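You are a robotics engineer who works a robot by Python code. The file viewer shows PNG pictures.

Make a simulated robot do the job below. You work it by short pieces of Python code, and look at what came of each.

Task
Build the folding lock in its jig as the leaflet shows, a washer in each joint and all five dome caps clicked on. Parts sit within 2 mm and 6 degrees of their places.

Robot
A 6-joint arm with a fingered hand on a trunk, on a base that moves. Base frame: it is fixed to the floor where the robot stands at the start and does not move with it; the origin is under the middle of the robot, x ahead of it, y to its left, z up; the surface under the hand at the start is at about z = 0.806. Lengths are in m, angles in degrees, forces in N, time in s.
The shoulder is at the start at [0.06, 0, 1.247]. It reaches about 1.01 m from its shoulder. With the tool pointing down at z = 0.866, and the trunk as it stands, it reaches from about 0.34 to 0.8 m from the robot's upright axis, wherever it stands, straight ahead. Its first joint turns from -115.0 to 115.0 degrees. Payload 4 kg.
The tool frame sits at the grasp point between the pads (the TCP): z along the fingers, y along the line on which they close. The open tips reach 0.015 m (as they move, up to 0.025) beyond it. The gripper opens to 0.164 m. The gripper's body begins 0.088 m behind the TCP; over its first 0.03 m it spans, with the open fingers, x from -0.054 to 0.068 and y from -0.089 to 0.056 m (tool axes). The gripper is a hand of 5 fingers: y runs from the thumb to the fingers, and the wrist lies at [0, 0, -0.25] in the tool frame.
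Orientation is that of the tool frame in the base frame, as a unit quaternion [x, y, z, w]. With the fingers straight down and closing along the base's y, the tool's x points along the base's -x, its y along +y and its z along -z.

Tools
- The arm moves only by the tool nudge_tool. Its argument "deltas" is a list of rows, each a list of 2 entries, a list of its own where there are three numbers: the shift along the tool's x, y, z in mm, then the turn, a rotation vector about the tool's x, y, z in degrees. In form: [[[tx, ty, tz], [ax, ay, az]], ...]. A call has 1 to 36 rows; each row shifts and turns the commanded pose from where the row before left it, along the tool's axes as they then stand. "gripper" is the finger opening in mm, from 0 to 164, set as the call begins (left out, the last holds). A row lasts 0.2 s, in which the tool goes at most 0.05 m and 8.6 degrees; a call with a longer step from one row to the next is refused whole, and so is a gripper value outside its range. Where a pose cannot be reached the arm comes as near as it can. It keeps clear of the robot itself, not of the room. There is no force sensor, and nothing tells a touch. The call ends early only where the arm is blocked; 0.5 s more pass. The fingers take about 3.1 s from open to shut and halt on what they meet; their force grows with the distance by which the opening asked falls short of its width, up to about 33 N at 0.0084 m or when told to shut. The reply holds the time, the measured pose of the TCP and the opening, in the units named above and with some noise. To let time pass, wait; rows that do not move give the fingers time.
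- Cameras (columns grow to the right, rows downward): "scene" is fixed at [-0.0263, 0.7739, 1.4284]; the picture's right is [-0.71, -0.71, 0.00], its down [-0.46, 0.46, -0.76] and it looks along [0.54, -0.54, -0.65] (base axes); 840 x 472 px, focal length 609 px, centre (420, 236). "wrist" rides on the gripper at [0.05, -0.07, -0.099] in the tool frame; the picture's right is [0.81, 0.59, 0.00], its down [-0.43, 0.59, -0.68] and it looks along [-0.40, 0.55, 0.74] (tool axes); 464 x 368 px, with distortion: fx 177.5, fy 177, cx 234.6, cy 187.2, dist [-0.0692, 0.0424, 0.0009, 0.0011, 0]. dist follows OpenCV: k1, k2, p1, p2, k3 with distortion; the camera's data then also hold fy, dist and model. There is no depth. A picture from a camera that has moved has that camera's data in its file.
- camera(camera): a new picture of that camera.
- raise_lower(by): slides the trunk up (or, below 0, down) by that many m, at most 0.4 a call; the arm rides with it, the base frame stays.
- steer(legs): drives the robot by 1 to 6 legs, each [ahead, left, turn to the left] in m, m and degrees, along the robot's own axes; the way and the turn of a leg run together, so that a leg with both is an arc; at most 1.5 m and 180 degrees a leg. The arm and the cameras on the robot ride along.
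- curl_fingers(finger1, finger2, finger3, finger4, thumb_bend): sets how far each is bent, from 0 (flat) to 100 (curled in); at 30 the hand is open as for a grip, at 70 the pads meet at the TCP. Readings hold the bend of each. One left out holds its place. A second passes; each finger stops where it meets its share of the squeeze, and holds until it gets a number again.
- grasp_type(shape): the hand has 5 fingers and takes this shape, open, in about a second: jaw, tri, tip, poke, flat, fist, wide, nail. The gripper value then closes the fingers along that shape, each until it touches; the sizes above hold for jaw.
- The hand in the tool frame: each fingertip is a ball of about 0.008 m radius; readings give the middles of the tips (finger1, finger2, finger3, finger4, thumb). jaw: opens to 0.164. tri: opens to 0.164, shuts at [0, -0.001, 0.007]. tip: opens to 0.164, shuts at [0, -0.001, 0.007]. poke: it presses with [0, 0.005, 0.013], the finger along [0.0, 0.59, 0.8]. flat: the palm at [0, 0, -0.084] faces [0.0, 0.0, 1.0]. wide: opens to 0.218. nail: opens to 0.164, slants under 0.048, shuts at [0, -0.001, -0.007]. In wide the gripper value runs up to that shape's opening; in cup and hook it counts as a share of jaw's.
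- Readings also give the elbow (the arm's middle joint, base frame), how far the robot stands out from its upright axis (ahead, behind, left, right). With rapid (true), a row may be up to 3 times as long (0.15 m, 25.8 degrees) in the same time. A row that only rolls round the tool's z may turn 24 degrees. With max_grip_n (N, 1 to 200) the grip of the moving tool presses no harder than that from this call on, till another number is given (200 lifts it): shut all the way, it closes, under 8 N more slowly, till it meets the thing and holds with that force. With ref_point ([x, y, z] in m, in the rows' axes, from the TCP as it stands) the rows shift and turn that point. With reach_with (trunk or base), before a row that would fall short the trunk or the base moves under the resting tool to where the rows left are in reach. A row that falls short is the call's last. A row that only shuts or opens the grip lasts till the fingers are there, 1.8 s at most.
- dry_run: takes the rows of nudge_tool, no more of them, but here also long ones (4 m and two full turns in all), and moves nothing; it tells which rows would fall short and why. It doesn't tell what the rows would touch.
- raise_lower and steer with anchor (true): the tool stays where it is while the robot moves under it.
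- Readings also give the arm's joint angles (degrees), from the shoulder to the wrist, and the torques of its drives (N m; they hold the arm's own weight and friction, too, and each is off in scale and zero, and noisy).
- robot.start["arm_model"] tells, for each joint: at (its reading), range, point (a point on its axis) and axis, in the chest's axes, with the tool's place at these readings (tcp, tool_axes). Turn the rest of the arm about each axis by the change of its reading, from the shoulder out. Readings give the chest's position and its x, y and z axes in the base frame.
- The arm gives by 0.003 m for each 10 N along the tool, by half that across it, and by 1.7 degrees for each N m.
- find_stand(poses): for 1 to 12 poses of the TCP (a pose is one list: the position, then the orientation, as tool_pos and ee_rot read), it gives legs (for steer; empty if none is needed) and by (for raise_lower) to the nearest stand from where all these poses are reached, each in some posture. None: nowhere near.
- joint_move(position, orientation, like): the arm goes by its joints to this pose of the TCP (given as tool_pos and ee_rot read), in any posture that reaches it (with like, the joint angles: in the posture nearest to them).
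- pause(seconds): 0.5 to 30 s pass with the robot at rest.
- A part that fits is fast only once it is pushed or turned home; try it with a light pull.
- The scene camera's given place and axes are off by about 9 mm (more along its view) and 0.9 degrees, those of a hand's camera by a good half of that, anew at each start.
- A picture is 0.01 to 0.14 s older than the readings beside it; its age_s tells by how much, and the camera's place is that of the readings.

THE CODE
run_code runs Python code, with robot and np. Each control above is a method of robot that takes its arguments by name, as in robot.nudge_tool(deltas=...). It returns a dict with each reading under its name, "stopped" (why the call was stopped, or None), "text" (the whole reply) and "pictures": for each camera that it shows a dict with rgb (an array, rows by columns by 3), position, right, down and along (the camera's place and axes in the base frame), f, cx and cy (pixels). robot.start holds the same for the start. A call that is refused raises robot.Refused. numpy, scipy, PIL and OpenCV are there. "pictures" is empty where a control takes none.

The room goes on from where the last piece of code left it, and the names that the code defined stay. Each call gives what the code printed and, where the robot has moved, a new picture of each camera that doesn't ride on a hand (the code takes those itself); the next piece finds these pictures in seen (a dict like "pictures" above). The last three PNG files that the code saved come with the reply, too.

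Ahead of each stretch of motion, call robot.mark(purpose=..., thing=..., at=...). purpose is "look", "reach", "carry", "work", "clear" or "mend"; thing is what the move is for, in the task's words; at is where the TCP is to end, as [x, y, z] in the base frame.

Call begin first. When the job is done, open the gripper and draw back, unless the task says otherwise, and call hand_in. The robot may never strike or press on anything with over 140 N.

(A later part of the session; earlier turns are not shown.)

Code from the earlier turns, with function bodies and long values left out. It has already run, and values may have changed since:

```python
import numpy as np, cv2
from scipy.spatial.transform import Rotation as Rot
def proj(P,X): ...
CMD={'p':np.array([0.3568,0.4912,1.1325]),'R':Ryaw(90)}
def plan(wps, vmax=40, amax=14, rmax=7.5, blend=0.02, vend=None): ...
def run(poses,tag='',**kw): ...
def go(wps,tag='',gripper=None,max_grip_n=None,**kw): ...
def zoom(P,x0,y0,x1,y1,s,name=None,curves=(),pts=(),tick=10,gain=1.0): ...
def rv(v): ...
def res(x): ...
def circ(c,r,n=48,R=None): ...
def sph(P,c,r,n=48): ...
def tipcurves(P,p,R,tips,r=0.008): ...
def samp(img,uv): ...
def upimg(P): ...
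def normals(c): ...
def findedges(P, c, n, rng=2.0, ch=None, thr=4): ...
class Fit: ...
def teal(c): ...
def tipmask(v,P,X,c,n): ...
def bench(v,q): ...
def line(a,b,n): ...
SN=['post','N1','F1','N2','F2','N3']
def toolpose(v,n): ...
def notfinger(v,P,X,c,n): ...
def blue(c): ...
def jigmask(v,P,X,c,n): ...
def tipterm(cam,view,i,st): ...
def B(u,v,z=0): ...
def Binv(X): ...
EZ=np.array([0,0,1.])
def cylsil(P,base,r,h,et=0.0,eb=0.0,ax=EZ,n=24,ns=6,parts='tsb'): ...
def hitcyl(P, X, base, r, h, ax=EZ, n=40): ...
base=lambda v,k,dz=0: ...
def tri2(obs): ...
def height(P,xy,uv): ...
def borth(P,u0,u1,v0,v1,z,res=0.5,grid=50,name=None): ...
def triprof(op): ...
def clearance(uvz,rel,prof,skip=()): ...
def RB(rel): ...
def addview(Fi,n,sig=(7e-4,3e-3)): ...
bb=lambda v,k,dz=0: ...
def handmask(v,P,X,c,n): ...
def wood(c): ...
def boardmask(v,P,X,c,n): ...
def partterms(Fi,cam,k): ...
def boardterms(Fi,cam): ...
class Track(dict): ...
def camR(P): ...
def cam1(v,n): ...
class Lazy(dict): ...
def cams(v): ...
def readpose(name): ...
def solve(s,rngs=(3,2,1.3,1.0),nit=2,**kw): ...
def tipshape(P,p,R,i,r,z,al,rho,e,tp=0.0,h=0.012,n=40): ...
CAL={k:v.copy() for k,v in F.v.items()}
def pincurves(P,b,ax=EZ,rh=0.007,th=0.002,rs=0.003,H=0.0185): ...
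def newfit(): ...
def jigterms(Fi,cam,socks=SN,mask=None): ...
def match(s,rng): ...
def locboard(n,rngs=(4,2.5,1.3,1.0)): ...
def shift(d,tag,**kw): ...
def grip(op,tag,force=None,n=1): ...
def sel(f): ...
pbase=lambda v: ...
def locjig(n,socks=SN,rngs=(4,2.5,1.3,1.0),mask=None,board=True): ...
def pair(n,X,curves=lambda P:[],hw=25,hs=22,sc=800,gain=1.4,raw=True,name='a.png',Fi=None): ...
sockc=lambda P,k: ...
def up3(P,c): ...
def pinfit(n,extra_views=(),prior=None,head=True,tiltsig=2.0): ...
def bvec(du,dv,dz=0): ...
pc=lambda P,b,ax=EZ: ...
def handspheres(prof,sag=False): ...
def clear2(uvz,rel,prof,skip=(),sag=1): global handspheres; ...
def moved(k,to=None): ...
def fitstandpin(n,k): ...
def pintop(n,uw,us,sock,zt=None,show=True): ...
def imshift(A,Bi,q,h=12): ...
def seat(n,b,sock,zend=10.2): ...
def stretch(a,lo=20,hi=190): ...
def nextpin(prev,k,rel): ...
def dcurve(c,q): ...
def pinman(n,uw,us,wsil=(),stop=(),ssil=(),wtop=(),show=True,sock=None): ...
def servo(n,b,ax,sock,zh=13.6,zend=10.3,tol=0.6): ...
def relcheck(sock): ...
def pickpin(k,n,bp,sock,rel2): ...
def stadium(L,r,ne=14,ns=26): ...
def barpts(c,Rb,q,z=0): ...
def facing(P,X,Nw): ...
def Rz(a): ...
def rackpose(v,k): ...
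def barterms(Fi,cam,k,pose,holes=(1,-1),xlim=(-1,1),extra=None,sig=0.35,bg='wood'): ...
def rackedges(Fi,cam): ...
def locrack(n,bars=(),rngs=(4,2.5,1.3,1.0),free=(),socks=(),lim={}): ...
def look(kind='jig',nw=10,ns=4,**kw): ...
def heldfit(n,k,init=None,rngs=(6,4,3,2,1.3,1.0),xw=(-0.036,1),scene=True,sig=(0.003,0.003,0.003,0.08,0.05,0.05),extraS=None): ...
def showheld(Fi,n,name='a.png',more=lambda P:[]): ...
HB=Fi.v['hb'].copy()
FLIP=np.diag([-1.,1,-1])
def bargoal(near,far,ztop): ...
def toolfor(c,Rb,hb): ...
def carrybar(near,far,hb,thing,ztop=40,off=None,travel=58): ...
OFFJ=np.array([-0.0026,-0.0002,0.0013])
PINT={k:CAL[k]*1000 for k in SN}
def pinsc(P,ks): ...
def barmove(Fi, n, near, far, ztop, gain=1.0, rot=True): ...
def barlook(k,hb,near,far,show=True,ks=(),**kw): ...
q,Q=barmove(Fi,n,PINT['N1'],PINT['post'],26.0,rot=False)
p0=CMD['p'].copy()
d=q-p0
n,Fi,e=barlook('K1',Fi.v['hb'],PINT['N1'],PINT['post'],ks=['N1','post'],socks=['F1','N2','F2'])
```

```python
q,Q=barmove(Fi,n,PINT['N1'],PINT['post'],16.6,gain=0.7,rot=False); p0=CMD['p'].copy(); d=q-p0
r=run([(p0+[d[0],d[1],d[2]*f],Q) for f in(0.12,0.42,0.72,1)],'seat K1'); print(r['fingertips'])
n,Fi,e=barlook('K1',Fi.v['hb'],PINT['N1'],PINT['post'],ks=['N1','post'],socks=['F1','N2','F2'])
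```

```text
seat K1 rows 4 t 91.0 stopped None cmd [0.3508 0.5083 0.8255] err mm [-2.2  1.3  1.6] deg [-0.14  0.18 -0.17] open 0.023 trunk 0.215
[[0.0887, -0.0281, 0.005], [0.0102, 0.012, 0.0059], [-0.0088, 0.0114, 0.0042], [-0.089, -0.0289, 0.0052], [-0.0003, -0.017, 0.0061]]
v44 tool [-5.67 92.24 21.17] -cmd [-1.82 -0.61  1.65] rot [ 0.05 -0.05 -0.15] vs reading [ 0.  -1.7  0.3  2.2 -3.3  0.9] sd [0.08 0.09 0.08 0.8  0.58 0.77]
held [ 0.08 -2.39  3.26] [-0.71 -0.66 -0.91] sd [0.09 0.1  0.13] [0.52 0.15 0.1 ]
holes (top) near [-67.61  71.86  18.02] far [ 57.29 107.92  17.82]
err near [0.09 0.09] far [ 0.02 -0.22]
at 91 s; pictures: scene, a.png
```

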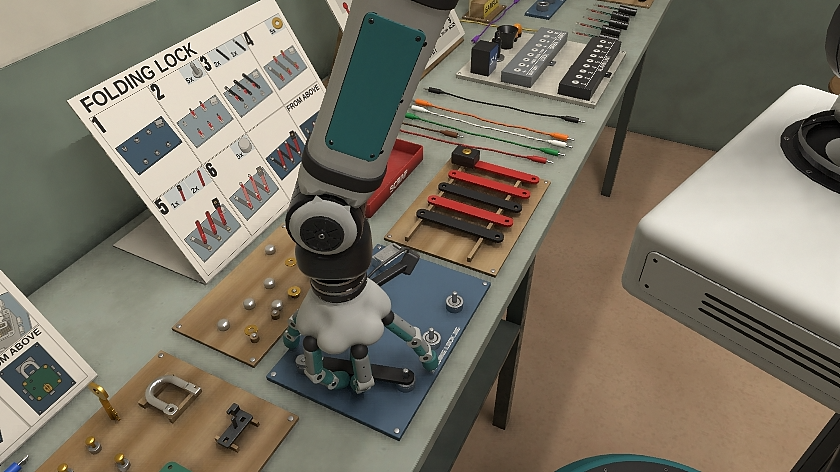

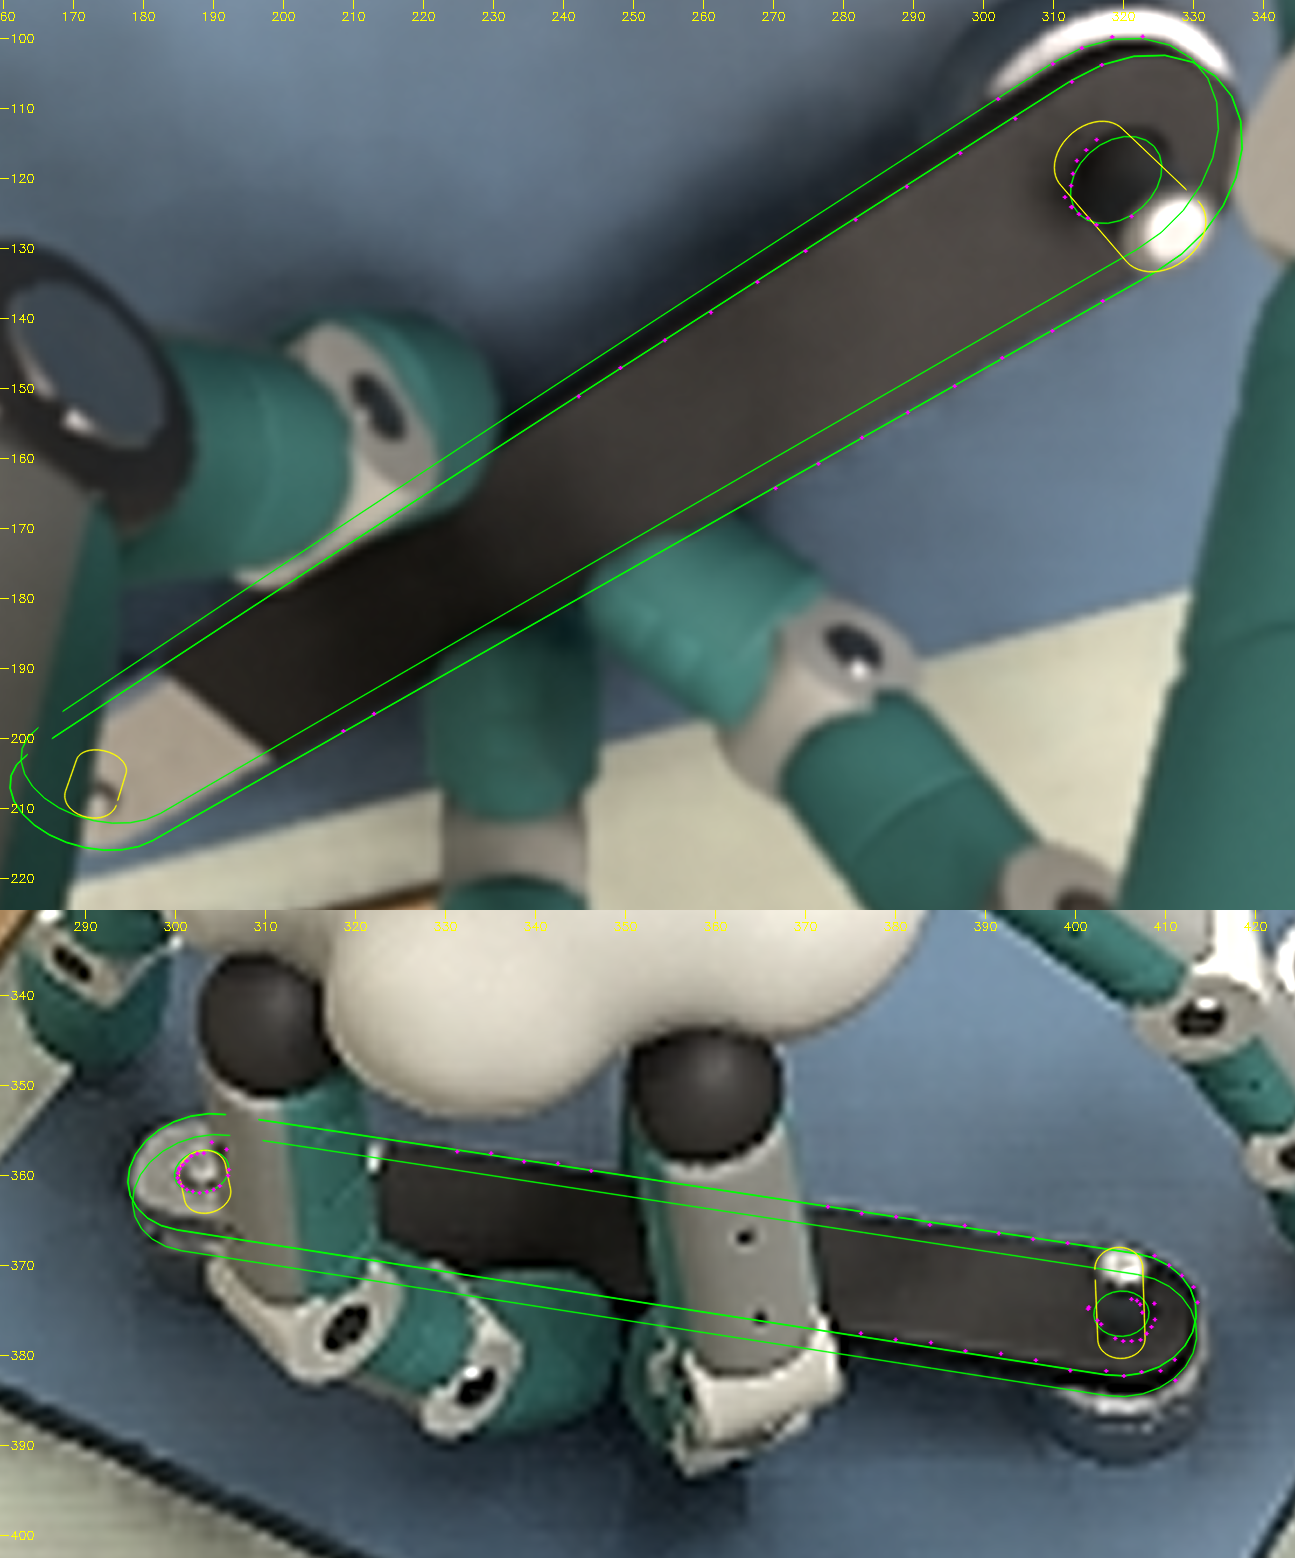

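```python
OFFR=np.array([-0.0028,0.0,0.0017])
def tobar(k,prevthing,dv=5.0,op=30,du=0):
    robot.mark(purpose='clear',thing=prevthing,at=list(CMD['p']+[0,0,0.035]))
    grip(op,'release')
    u,v=CAL[k][:2]*1000; robot.mark(purpose='reach',thing='next bar',at=list(B(u+du,v+dv,25)))
    p0=CMD['p'].copy(); top=B(0,0,60)[2]; tgt=B(u+du,v+dv,33)-OFFR
    r=go([([p0[0],p0[1],top],None),([tgt[0],tgt[1],top],RB(90)),(tgt,None)],'over '+k,vmax=35,amax=10,blend=0.012); print(r['fingertips'],r['bend'])
def jigview(n,name='b.png',s=5): return zoom(cam1(CAL,'S'+n),280,240,480,400,s,name,tick=20)
tobar('K2','black bar on its pins')
n,Fi,p,R=look('rack',8,4,bars=('R1','K3'),free=('K2',))
Fi.show(n,(100,40,360,240),4,'a.png',gain=1.3); jigview(n)
```

```text
release rows 1 t 92.5 stopped None cmd [0.3508 0.5083 0.8255] err mm [-2.9 -0.7  0. ] deg [-0.14  0.18 -0.17] open 0.0302 trunk 0.215
over K2 rows 14 t 95.7 stopped None cmd [0.4497 0.2107 0.8373] err mm [-3.  -0.3  1.1] deg [-0.24  0.08  0.12] open 0.0303 trunk 0.215
[[0.1126, -0.0371, -0.0115], [0.0126, 0.0179, 0.0056], [-0.0132, 0.0177, 0.006], [-0.1128, -0.0371, -0.0108], [0.0001, -0.0231, 0.0069]] [0.0, 63.0, 63.0, 0.0, 63.0]
K2 [  -5.26 -225.24] -0.02
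v45 tool [  -4.77 -220.76   32.62] -cmd [-2.22 -0.1   1.32] rot [-0.29 -0.28 -0.06] vs reading [ 0.9  0.1  0.6 -1.9 -5.8 -2.1] sd [0.06 0.03 0.06 0.35 0.67 0.45]
at 96 s; pictures: scene, a.png, b.png
```

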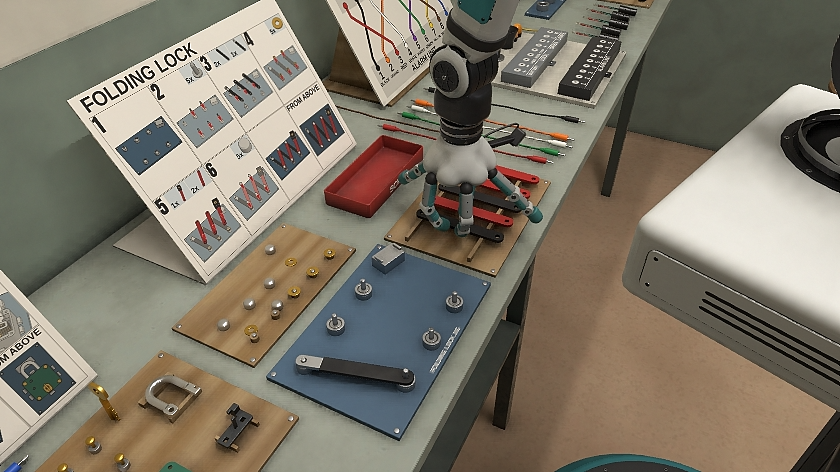

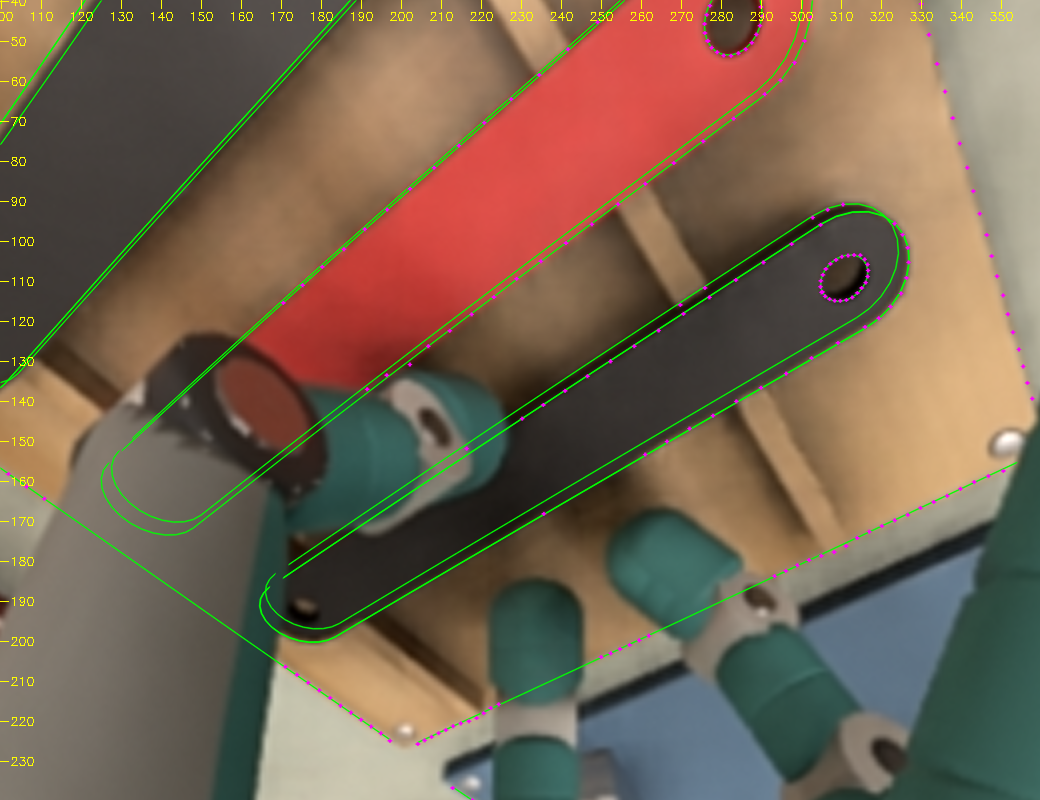

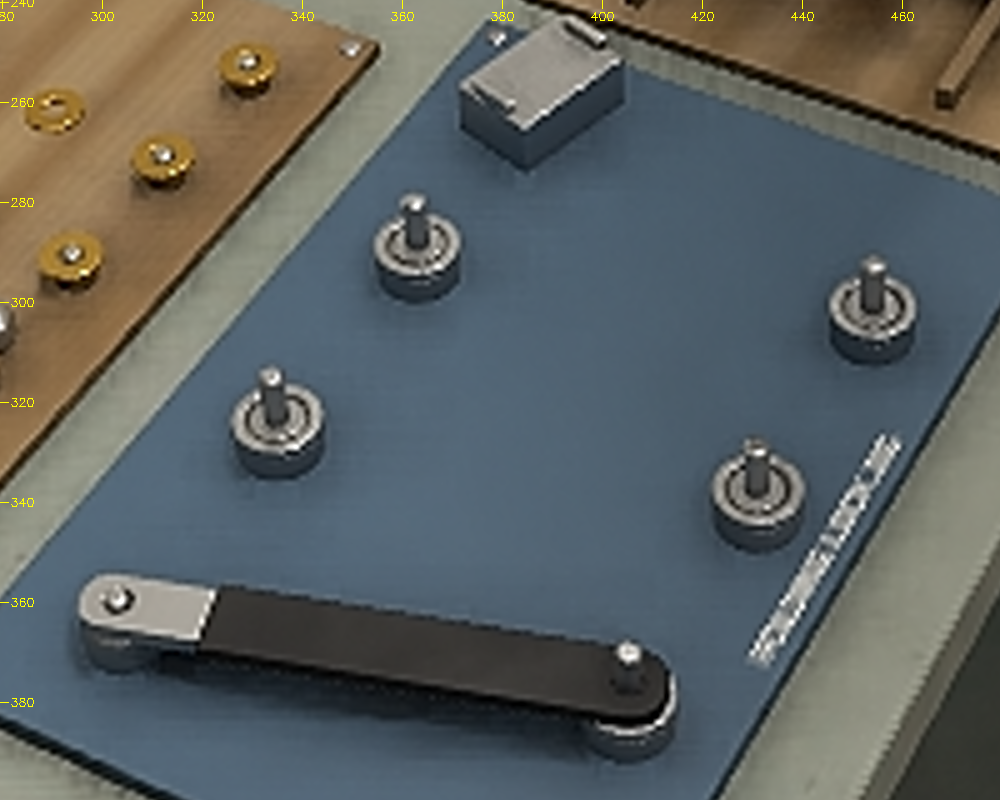

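```python
def slidegrip(k,p,slide=11.0,dv0=4.7):
    cur=Binv(p); u,v=CAL[k][:2]*1000; du=u-cur[0]; dv=v+dv0-cur[1]; dz=25-cur[2]; p0=CMD['p'].copy()
    robot.mark(purpose='work',thing='bar: slide it clear of its neighbour and grip it',at=list(B(u,v+dv0+slide-4,18.5)))
    ds=[(0,dz*0.45),(0,dz+0.6),(0.7,dz),(slide*0.35,dz),(slide*0.72,dz),(slide,dz),(slide,dz),(slide-2.4,dz-0.8),(slide-4.2,dz-4),(slide-4.2,dz-6.6)]
    run([(p0+bvec(du,dv+a,b),CMD['R']) for a,b in ds],'slide '+k)
    CAL[k]=CAL[k]+[0,(slide-1.3)/1000,0]
def gripbar(k,others,op=16):
    n,Fi,p,R=look('rack',5,2,bars=others,free=(k,),rngs=(5,4,2.5,1.3,1)); e=Binv(p)[1]-CAL[k][1]*1000; print('tool-bar v',e.round(2)); assert abs(e-2.3)<2
    r=grip(op,'grip '+k); print(r['fingertips'],r['bend'])
    n,Fi,p,R=look('rack',6,3,bars=others); Fi=heldfit(n,k,np.array([0.0003,-0.001,0.004,0,0,0])); return n,Fi
slidegrip('K2',p)
n,Fi=gripbar('K2',('R1','K3')); HB=Fi.v['hb'].copy()
assert abs(HB[2]-0.004)<0.002 and np.abs(HB[3:]).max()<0.07
HB[1]-=0.0007; HB[5]-=0.008; HB[4]*=0.6
OFFJ=np.array([-0.0018,-0.0003,0.0012])
carrybar(PINT['N2'],PINT['F1'],HB,'second black bar, onto its two pins',ztop=38.5)
n,Fi,e=barlook('K2',HB,PINT['N2'],PINT['F1'],ks=['N2','F1'],socks=['F2','N3','N2'])
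```

```text
slide K2 rows 10 t 98.1 stopped None cmd [0.4471 0.2172 0.8231] err mm [-3.3  0.1  0.7] deg [-0.24  0.08  0.12] open 0.0303 trunk 0.215
K2 [  -5.22 -216.3 ] -1.6
v46 tool [  -5.95 -212.92   18.38] -cmd [-3.12  0.47  1.3 ] rot [-0.34 -0.23 -0.05] vs reading [ 0.4  0.1  0.5 -2.5 -4.4 -2.6] sd [0.05 0.03 0.06 0.5  0.63 0.52]
tool-bar v 3.38
grip K2 rows 1 t 99.4 stopped None cmd [0.4471 0.2172 0.8231] err mm [-3.2  0.1  0.6] deg [-0.24  0.08  0.12] open 0.023 trunk 0.215
[[0.1026, -0.0341, -0.0033], [0.0067, 0.014, 0.0041], [-0.0069, 0.0141, 0.004], [-0.1047, -0.0342, -0.003], [-0.0008, -0.0163, 0.0047]] [15.0, 68.0, 68.0, 14.0, 65.0]
v47 tool [  -5.83 -212.94   18.33] -cmd [-3.01  0.49  1.25] rot [-0.34 -0.24 -0.04] vs reading [ 0.4  0.2  0.5 -2.5 -4.5 -2.5] sd [0.06 0.03 0.06 0.5  0.67 0.55]
held [-0.51 -0.62  4.08] [-0.76  0.26  0.29] sd [0.06 0.09 0.11] [0.45 0.12 0.1 ]
holes (top) near [ -70.31 -213.09   14.41] far [  59.68 -214.08   14.1 ]
carry rows 14 t 102.7 stopped None cmd [0.3733 0.4383 0.8473] err mm [-1.9  1.1  0.7] deg [-0.3   0.18 -0.18] open 0.0229 trunk 0.215
[[0.0886, -0.0289, 0.0041], [0.0077, 0.0137, 0.0041], [-0.0077, 0.0137, 0.004], [-0.0886, -0.0288, 0.0056], [-0.0007, -0.0168, 0.0056]] [27.0, 68.0, 68.0, 27.0, 65.0]
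v48 tool [-5.82 19.05 42.13] -cmd [-1.56 -0.27  0.78] rot [-0.26  0.02 -0.23] vs reading [ 0.7 -0.8 -0.1 -0.6 -2.  -0.5] sd [0.05 0.04 0.06 0.55 0.48 0.49]
held [-0.75 -1.5   4.74] [-2.07  0.47  1.4 ] sd [0.09 0.07 0.09] [0.48 0.09 0.07]
holes (top) near [-67.68   1.78  37.95] far [58.34 33.67 36.89]
err near [ 0.09 -1.84] far [-1.    2.09]
at 103 s; pictures: scene, a.png
```

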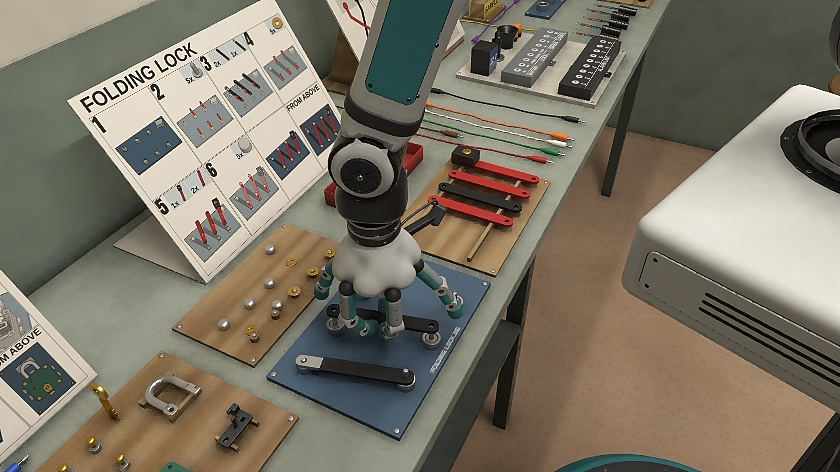

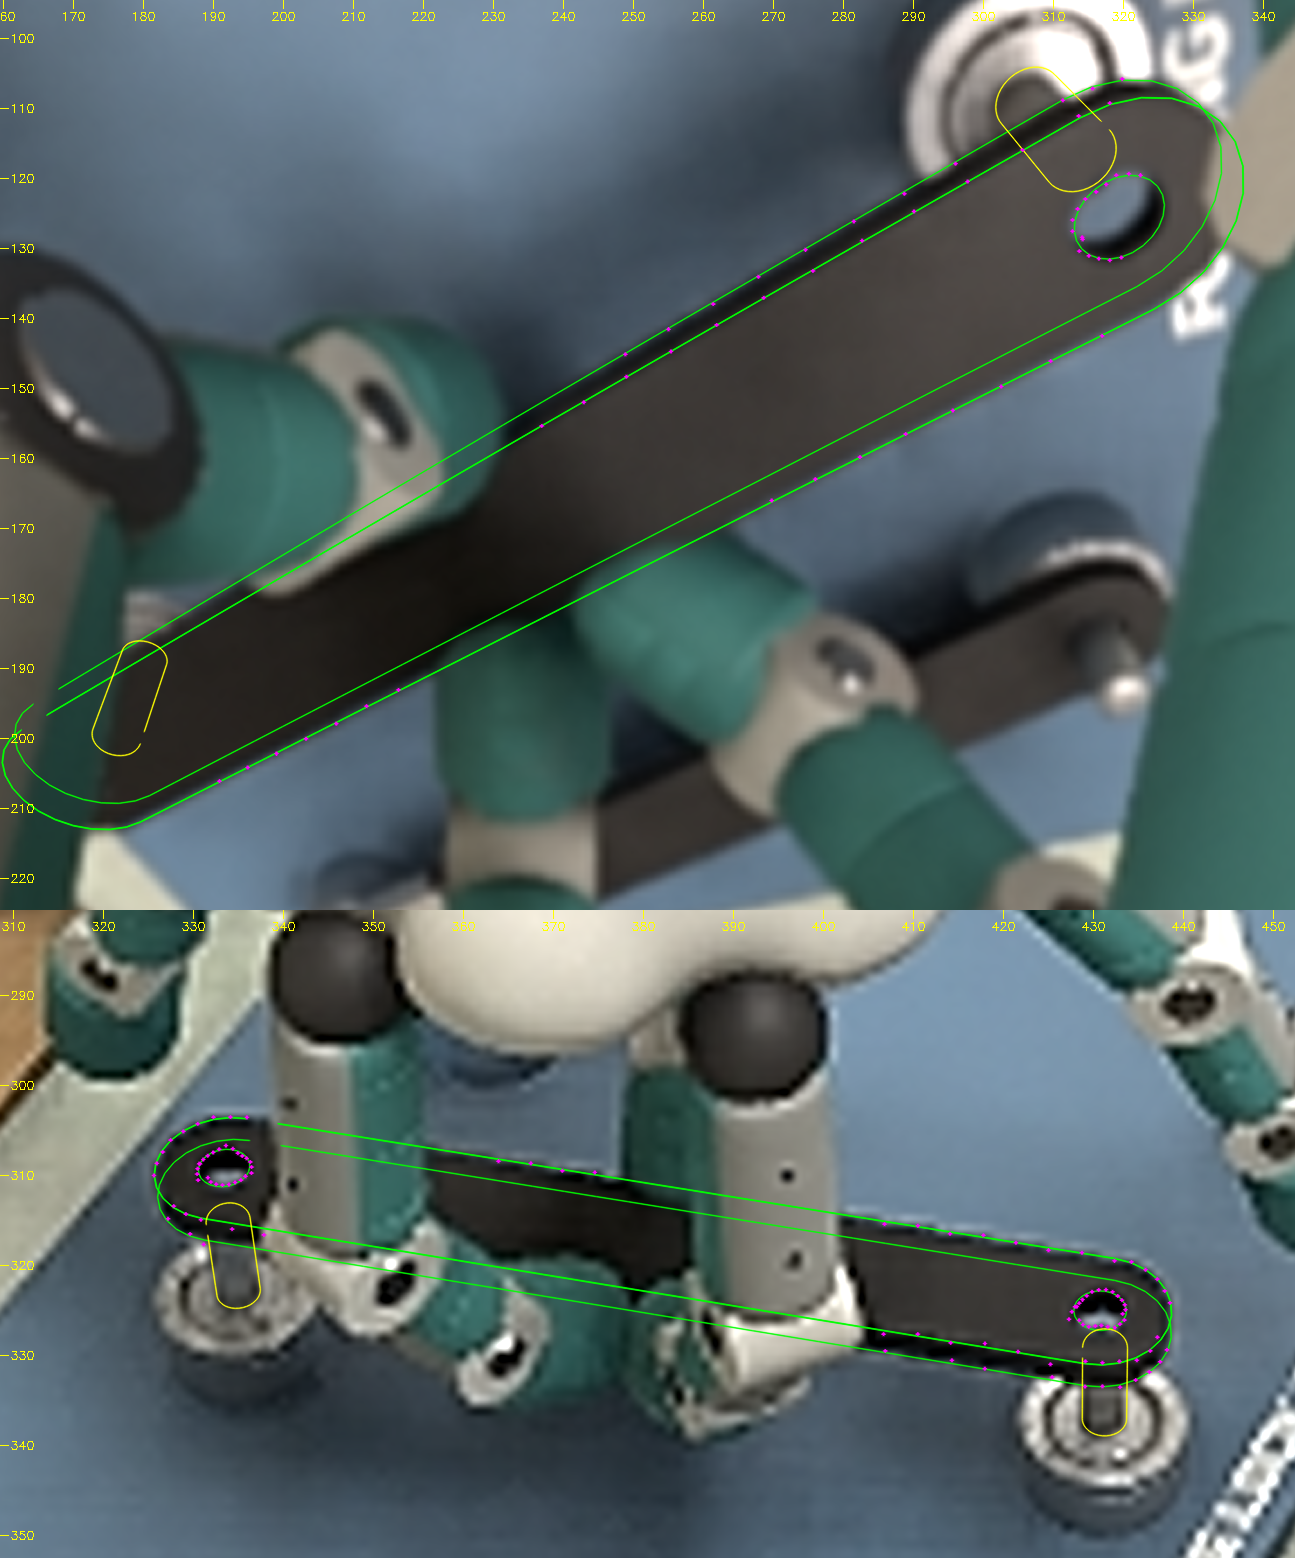

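```python
def placebar(k,n,Fi,a,b,socks,zh=35.6,zend=17.0,tol=1.0):
    near,far=PINT[a],PINT[b]
    for it in range(3):
        q,Q=barmove(Fi,n,near,far,zh,gain=1.0 if it==0 else 0.8); p0=CMD['p'].copy(); d=q-p0
        run([(p0+[d[0],d[1],d[2]*0.4],Q),(q,Q)] if it==0 else [(q,Q)],'align '+k)
        n,Fi,e=barlook(k,Fi.v['hb'],near,far,show=False,socks=socks)
        if max(np.linalg.norm(x_) for x_ in e)<tol: break
    else: showheld(Fi,n,more=lambda P:pinsc(P,[a,b])); return n,Fi,False
    q,Q=barmove(Fi,n,near,far,28.0,gain=0.6); p0=CMD['p'].copy(); d=q-p0
    run([(p0+[d[0],d[1],d[2]*f],Q) for f in(0.12,0.5,1)],'thread '+k)
    hb=Fi.v['hb'].copy(); n,Fi,e=barlook(k,hb,near,far,ks=[a,b],socks=socks); c,Rb=Fi.pose(Fi.v)
    zs=[Binv(c+s_*Rb[:,0]*0.065)[2] for s_ in(-1,1)]
    if max(zs)>30 or max(np.linalg.norm(x_) for x_ in e)>1.3: return n,Fi,False
    q,Q=barmove(Fi,n,near,far,zend,gain=0.5,rot=False); p0=CMD['p'].copy(); d=q-p0
    run([(p0+[d[0],d[1],d[2]*f],Q) for f in(0.3,0.7,1)],'seat '+k)
    n,Fi,e=barlook(k,Fi.v['hb'],near,far,ks=[a,b],socks=socks); return n,Fi,True
n,Fi,ok=placebar('K2',n,Fi,'N2','F1',['F2','N3']); print(ok)
```

```text
align K2 rows 2 t 103.6 stopped None cmd [0.3726 0.4383 0.8455] err mm [-2.1  0.3  1.5] deg [-0.21  0.38 -0.02] open 0.0224 trunk 0.215
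v49 tool [-6.23 19.51 40.56] -cmd [-1.47  0.05  1.05] rot [-0.15  0.14 -0.02] vs reading [-0.1 -0.2 -0.1  0.  -3.4  0.3] sd [0.08 0.11 0.09 0.83 0.49 1.08]
held [-0.42 -1.54  4.79] [-1.5   0.41  1.01] sd [0.1  0.07 0.09] [0.48 0.09 0.07]
holes (top) near [-67.59  -0.49  35.79] far [57.   36.64 35.83]
err near [-0.06  0.49] far [ 0.29 -0.82]
thread K2 rows 3 t 104.6 stopped None cmd [0.3727 0.4383 0.8377] err mm [-1.2 -0.9 -0.3] deg [-0.16  0.39 -0.17] open 0.0227 trunk 0.215
v50 tool [-6.06 18.47 32.03] -cmd [-1.08 -0.83  0.32] rot [-0.18  0.25 -0.16] vs reading [-0.2 -0.2  0.7  0.1 -2.3  0.2] sd [0.08 0.11 0.1  0.76 0.49 1.07]
held [-0.59 -1.42  4.89] [-2.06  0.37  0.8 ] sd [0.11 0.07 0.09] [0.49 0.09 0.07]
holes (top) near [-67.4   -1.07  27.24] far [57.37 35.43 27.1 ]
err near [-0.23  1.04] far [-0.06  0.35]
seat K2 rows 3 t 105.7 stopped None cmd [0.3726 0.4386 0.8275] err mm [-1.4 -0.2  0.3] deg [-0.16  0.39 -0.17] open 0.0223 trunk 0.215
v51 tool [-6.65 19.12 22.37] -cmd [-1.65 -0.72  0.84] rot [-0.16  0.2  -0.17] vs reading [ 0.  -0.2  0.2 -0.7 -3.2  0.5] sd [0.13 0.11 0.16 1.13 0.46 1.28]
held [-0.54 -1.32  4.96] [-1.14  0.34  0.62] sd [0.13 0.08 0.1 ] [0.5  0.11 0.08]
holes (top) near [-68.01  -0.52  17.42] far [56.66 36.34 17.47]
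err near [0.36 0.54] far [ 0.63 -0.5 ]
True
at 106 s; pictures: scene, a.png
```

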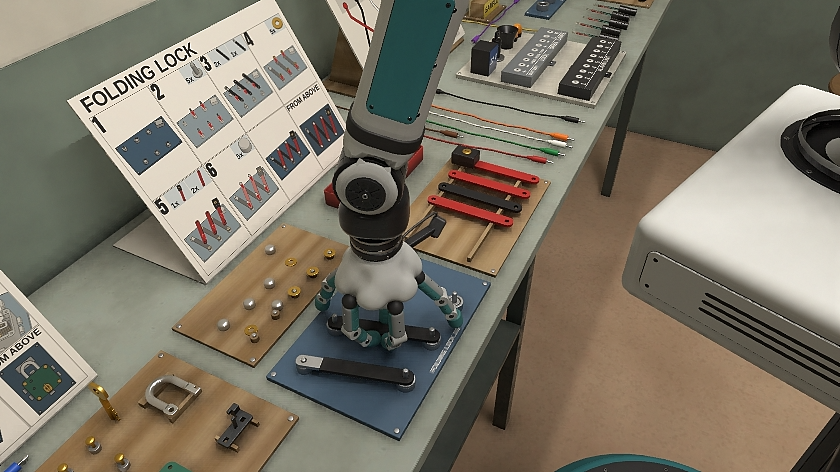

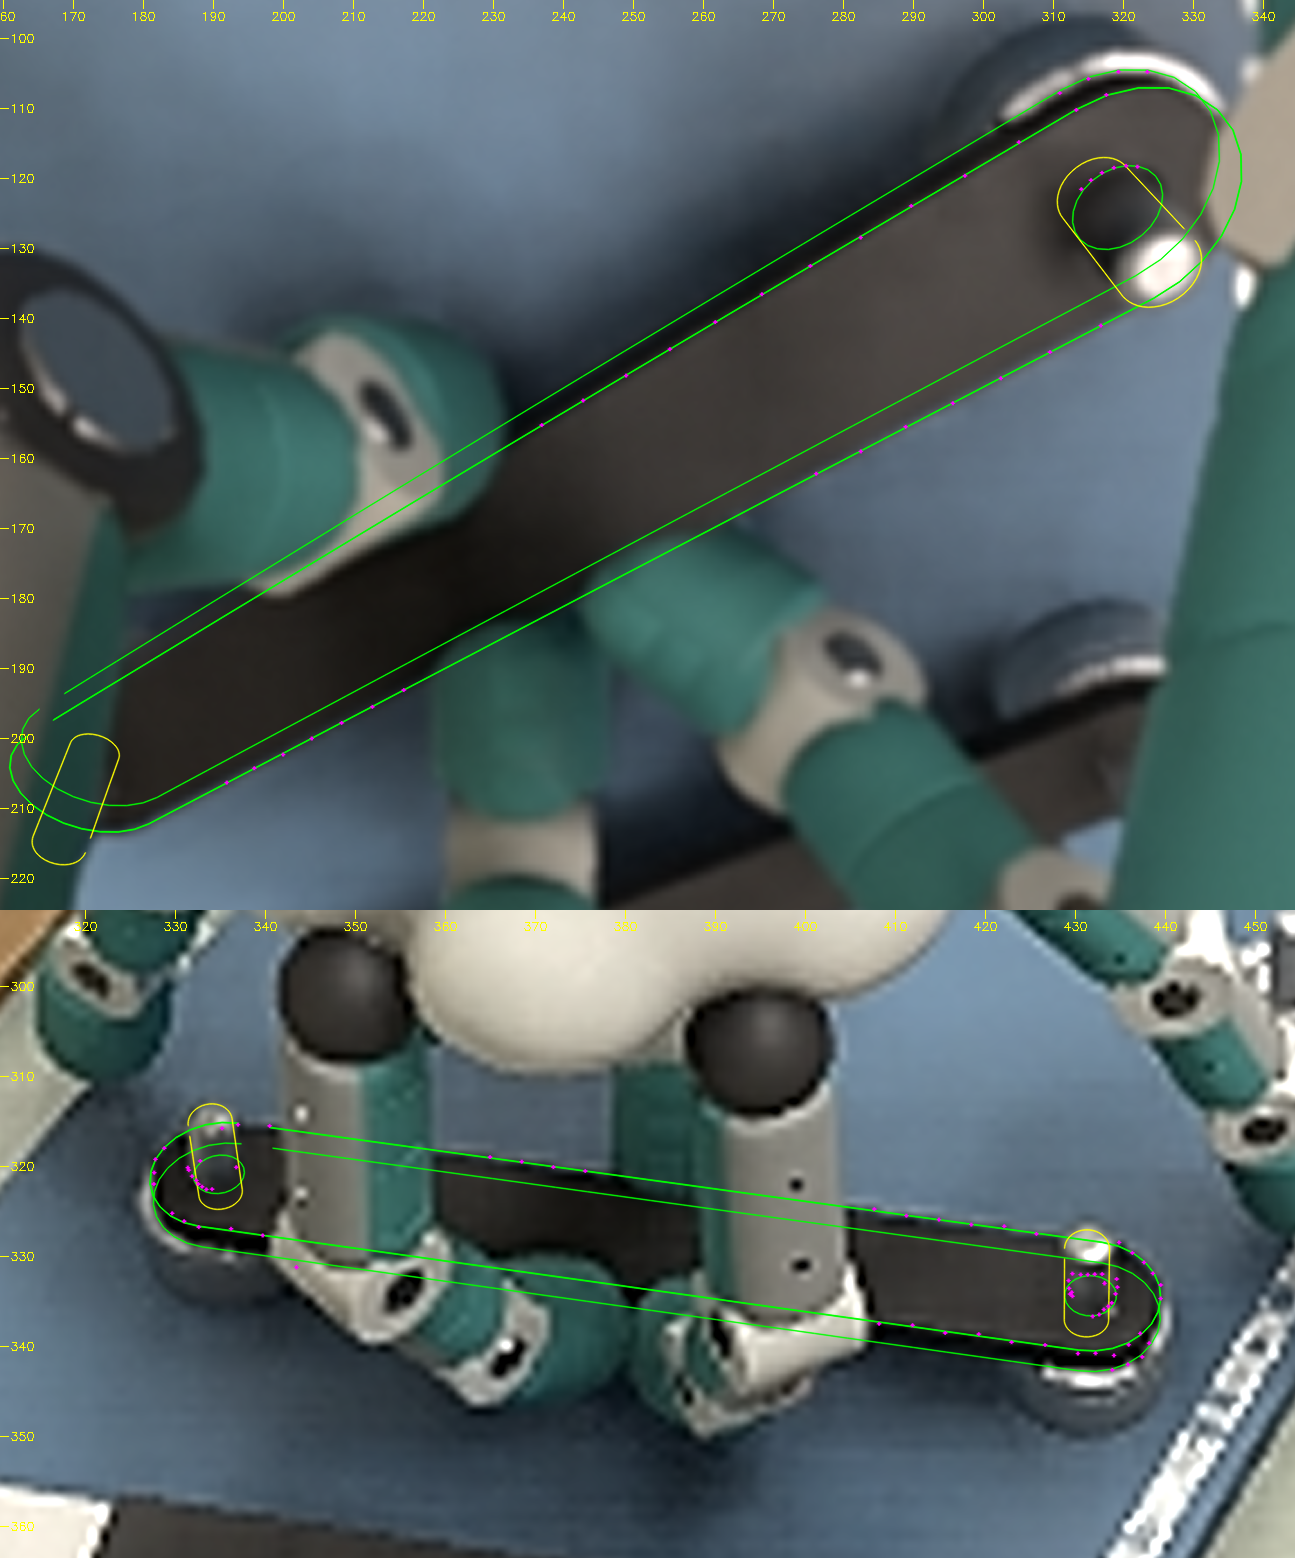

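```python
robot.mark(purpose='clear',thing='second black bar on its pins',at=list(CMD['p']+[0,0,0.035]))
grip(30,'release')
u,v=CAL['K3'][:2]*1000; robot.mark(purpose='reach',thing='third black bar',at=list(B(u,v+2,25)))
p0=CMD['p'].copy(); top=B(0,0,60)[2]; tgt=B(u,v+2.2,33)-OFFR
print(clear2([u,v+2,18.5],90,triprof(30),('rackbars',),2))
path=plan([([p0[0],p0[1],top],None),([tgt[0],tgt[1],top],RB(90)),(tgt,None)],vmax=35,amax=10,blend=0.012)
run(path[:3],'up'); r=run(path[3:],'over K3',gripper=24); print(r['fingertips'])
n,Fi,p,R=look('rack',8,4,bars=('R1',),free=('K3','R2','R3'))
Fi.show(n,(0,0,360,240),3.5,'a.png',gain=1.3); jigview(n,s=4)
```

```text
release rows 1 t 107.3 stopped None cmd [0.3726 0.4386 0.8275] err mm [-1.2  0.   0.4] deg [-0.16  0.39 -0.17] open 0.0289 trunk 0.215
[(24.5, 'scrap', 3), (35.4, 'lockbody', 4)]
up rows 3 t 108.4 stopped None cmd [0.3798 0.4172 0.866 ] err mm [-2.9 -0.7  0. ] deg [-0.18  0.19  0.09] open 0.0295 trunk 0.215
over K3 rows 11 t 111.7 stopped None cmd [0.4763 0.13   0.8373] err mm [-2.7  1.2  1.8] deg [-0.11 -0.02 -0.01] open 0.024 trunk 0.215
[[0.1117, -0.0372, -0.0101], [0.0123, 0.0154, 0.0066], [-0.0127, 0.0157, 0.0058], [-0.1091, -0.035, -0.0073], [-0.0001, -0.0205, 0.0072]]
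K3 [  -5.17 -307.29] -0.08
R2 [  -5.29 -348.33] -0.09
R3 [  -5.39 -395.07] -0.33
v52 tool [  -5.08 -303.96   33.53] -cmd [-3.13  1.38  2.23] rot [-0.21 -0.23 -0.05] vs reading [-0.2  1.   0.3 -0.4 -3.2 -0.6] sd [0.13 0.12 0.1  0.61 1.29 0.69]
at 112 s; pictures: scene, a.png, b.png
```

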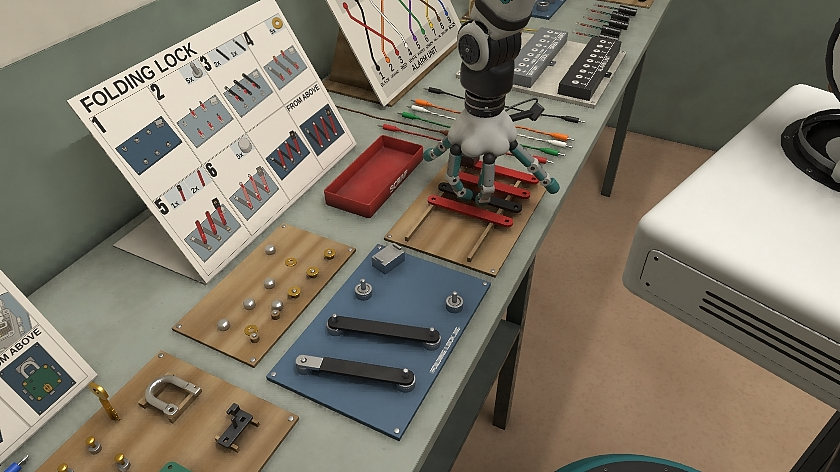

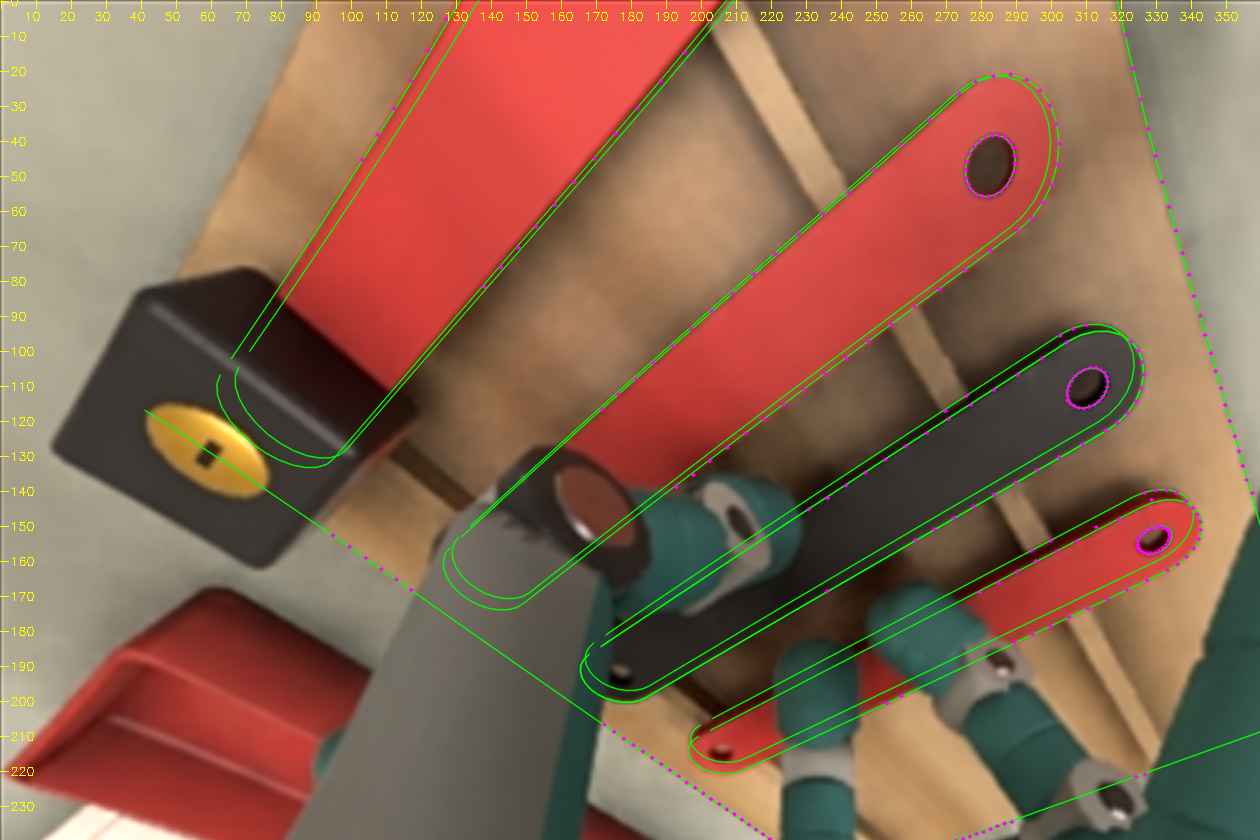

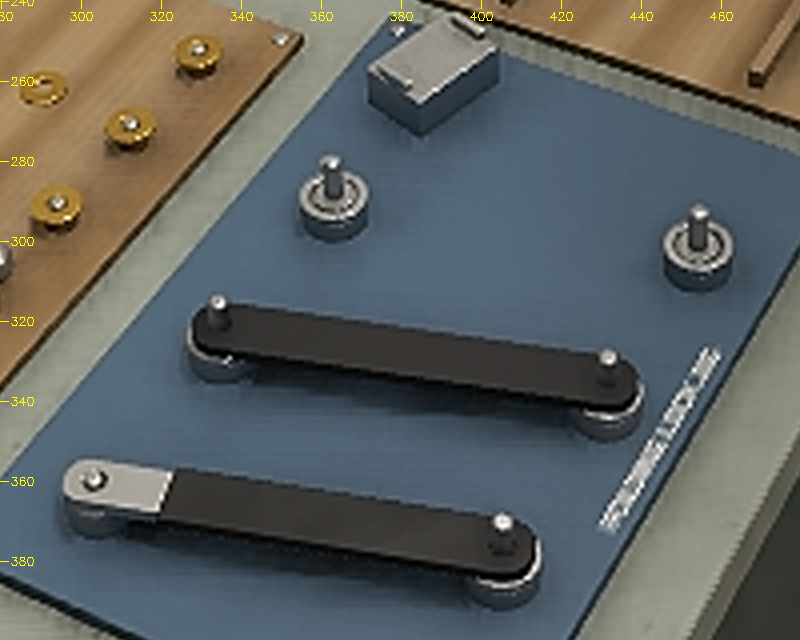

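```python
cur=Binv(p); u,v=CAL['K3'][:2]*1000; dv=v+2.4-cur[1]; dz=25-cur[2]; p0=CMD['p'].copy()
robot.mark(purpose='work',thing='third black bar: make room between the red bars',at=list(B(u,v+13,25)))
run([(p0+bvec(0,dv+a,b),CMD['R']) for a,b in [(0,dz*0.45),(0,dz+0.6),(0.7,dz),(3.8,dz),(7.8,dz),(10.8,dz)]],'slide K3')
r=grip(42,'spread'); print(r['fingertips'])
CAL['K3']=CAL['K3']+[0,0.0097,0]; CAL['R1']=CAL['R1']+[0,0.015,0]
n,Fi,p,R=look('rack',8,4,bars=('R2','R3'),free=('K3','R1'),rngs=(6,5,4,2.5,1.3,1))
Fi.show(n,(100,40,360,240),4,'a.png',gain=1.3)
```

```text
slide K3 rows 6 t 113.2 stopped None cmd [0.4732 0.1394 0.8287] err mm [-1.4  0.5  0.4] deg [-0.21 -0.15  0.1 ] open 0.0236 trunk 0.215
spread rows 1 t 114.3 stopped None cmd [0.4732 0.1394 0.8287] err mm [-1.7  0.4  0.1] deg [-0.23 -0.04  0.1 ] open 0.042 trunk 0.215
[[0.1117, -0.0372, -0.0101], [0.0167, 0.0235, 0.0053], [-0.0179, 0.0242, 0.0061], [-0.1091, -0.035, -0.0073], [0.0002, -0.0288, 0.0072]]
K3 [  -4.65 -297.91] -0.1
R1 [  -4.39 -253.18] 1.26
v53 tool [  -4.4  -295.32   23.65] -cmd [-2.11  0.43  0.88] rot [-0.19 -0.24 -0.05] vs reading [-0.1  0.7  0.8 -0.7 -3.3 -1.5] sd [0.06 0.03 0.06 0.48 0.92 0.5 ]
at 114 s; pictures: scene, a.png
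```

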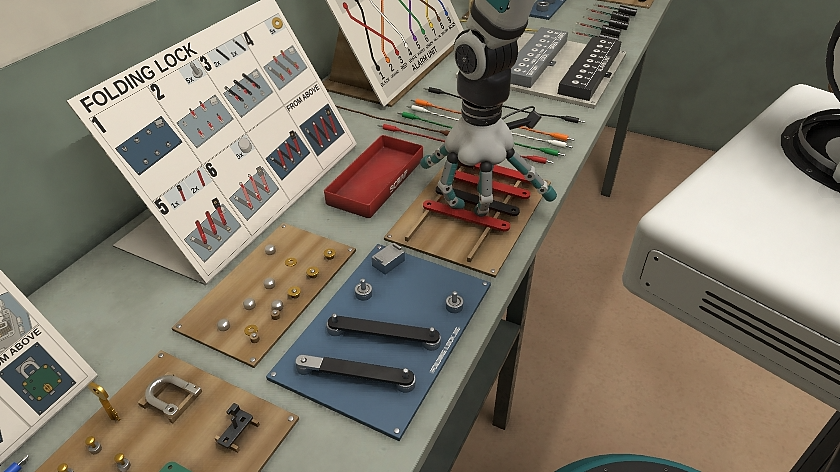

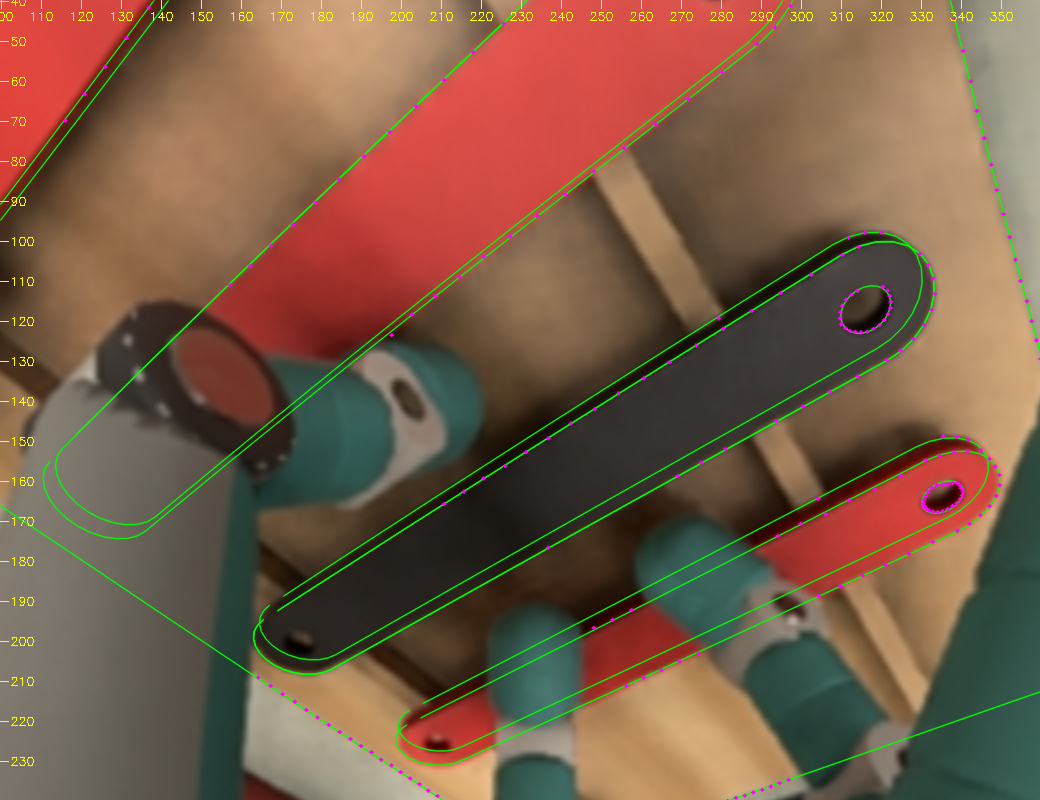

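```python
robot.mark(purpose='reach',thing='third black bar',at=list(B(-4.6,-295.7,18.5)))
p0=CMD['p'].copy()
r=run([(p0+bvec(0,a,b),CMD['R']) for a,b in [(0,0),(-0.2,0),(-0.4,-1),(-0.4,-3.2),(-0.4,-5.2)]],'down K3',gripper=28); print(r['fingertips'])
n,Fi=gripbar('K3',('R2','R3')); HB=Fi.v['hb'].copy()
assert abs(HB[2]-0.004)<0.002 and np.abs(HB[3:]).max()<0.07
HB[1]-=0.0008; HB[2]+=0.0004
carrybar(PINT['N3'],PINT['F2'],HB,'third black bar, onto its two pins',ztop=38.8)
n,Fi,e=barlook('K3',HB,PINT['N3'],PINT['F2'],ks=['N3','F2'],socks=['N3'])
```

```text
down K3 rows 5 t 116.1 stopped None cmd [0.4734 0.139  0.8235] err mm [-2.6 -0.6  2. ] deg [-0.23 -0.04  0.1 ] open 0.0281 trunk 0.215
[[0.1115, -0.0363, -0.0091], [0.0125, 0.0175, 0.0052], [-0.0128, 0.0182, 0.0059], [-0.113, -0.0365, -0.0111], [-0.0002, -0.0224, 0.0066]]
K3 [  -4.7 -296.1] 0.13
v54 tool [  -4.39 -295.54   18.4 ] -cmd [-2.15  0.6   0.83] rot [-0.2  -0.27 -0.05] vs reading [ 0.4  0.8 -0.2 -0.5 -4.3 -1.1] sd [0.06 0.03 0.06 0.47 0.89 0.54]
tool-bar v 0.56
grip K3 rows 1 t 117.2 stopped None cmd [0.4734 0.139  0.8235] err mm [-2.5 -0.7  2. ] deg [-0.21 -0.15  0.1 ] open 0.0224 trunk 0.215
[[0.0998, -0.0324, 0.0011], [0.0083, 0.0139, 0.0041], [-0.0072, 0.0145, 0.004], [-0.1048, -0.0334, -0.0041], [-0.0005, -0.016, 0.0053]] [16.0, 67.0, 67.0, 14.0, 65.0]
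v55 tool [  -4.19 -295.63   18.35] -cmd [-1.93  0.57  0.77] rot [-0.2  -0.33 -0.05] vs reading [ 0.4  0.8 -0.3 -0.6 -4.1 -1.2] sd [0.06 0.03 0.07 0.48 0.94 0.57]
held [ 0.55 -0.71  3.91] [-1.12 -0.26 -0.4 ] sd [0.09 0.09 0.11] [0.48 0.11 0.09]
holes (top) near [ -69.72 -296.63   13.85] far [  60.27 -296.09   15.02]
carry rows 15 t 120.7 stopped None cmd [0.3964 0.3708 0.8479] err mm [-1.4  0.4  0.9] deg [ 0.02  0.32 -0.42] open 0.0225 trunk 0.215
[[0.0967, -0.0317, 0.0022], [0.0094, 0.014, 0.0049], [-0.0081, 0.0136, 0.0047], [-0.0881, -0.0287, 0.0052], [0.0, -0.0169, 0.0062]] [19.0, 67.0, 68.0, 27.0, 65.0]
v56 tool [ -3.99 -51.75  42.83] -cmd [-0.89  0.55  0.95] rot [ 0.06  0.16 -0.41] vs reading [ 0.6 -0.3  0.4  0.5 -3.3  0.1] sd [0.05 0.03 0.07 0.48 0.53 0.4 ]
held [ 0.6  -1.71  4.37] [-1.42 -0.03 -0.15] sd [0.09 0.07 0.09] [0.47 0.09 0.07]
holes (top) near [-66.81 -70.82  38.87] far [ 58.56 -36.46  38.12]
err near [-0.84 -1.05] far [-1.32  0.37]
at 121 s; pictures: scene, a.png
```

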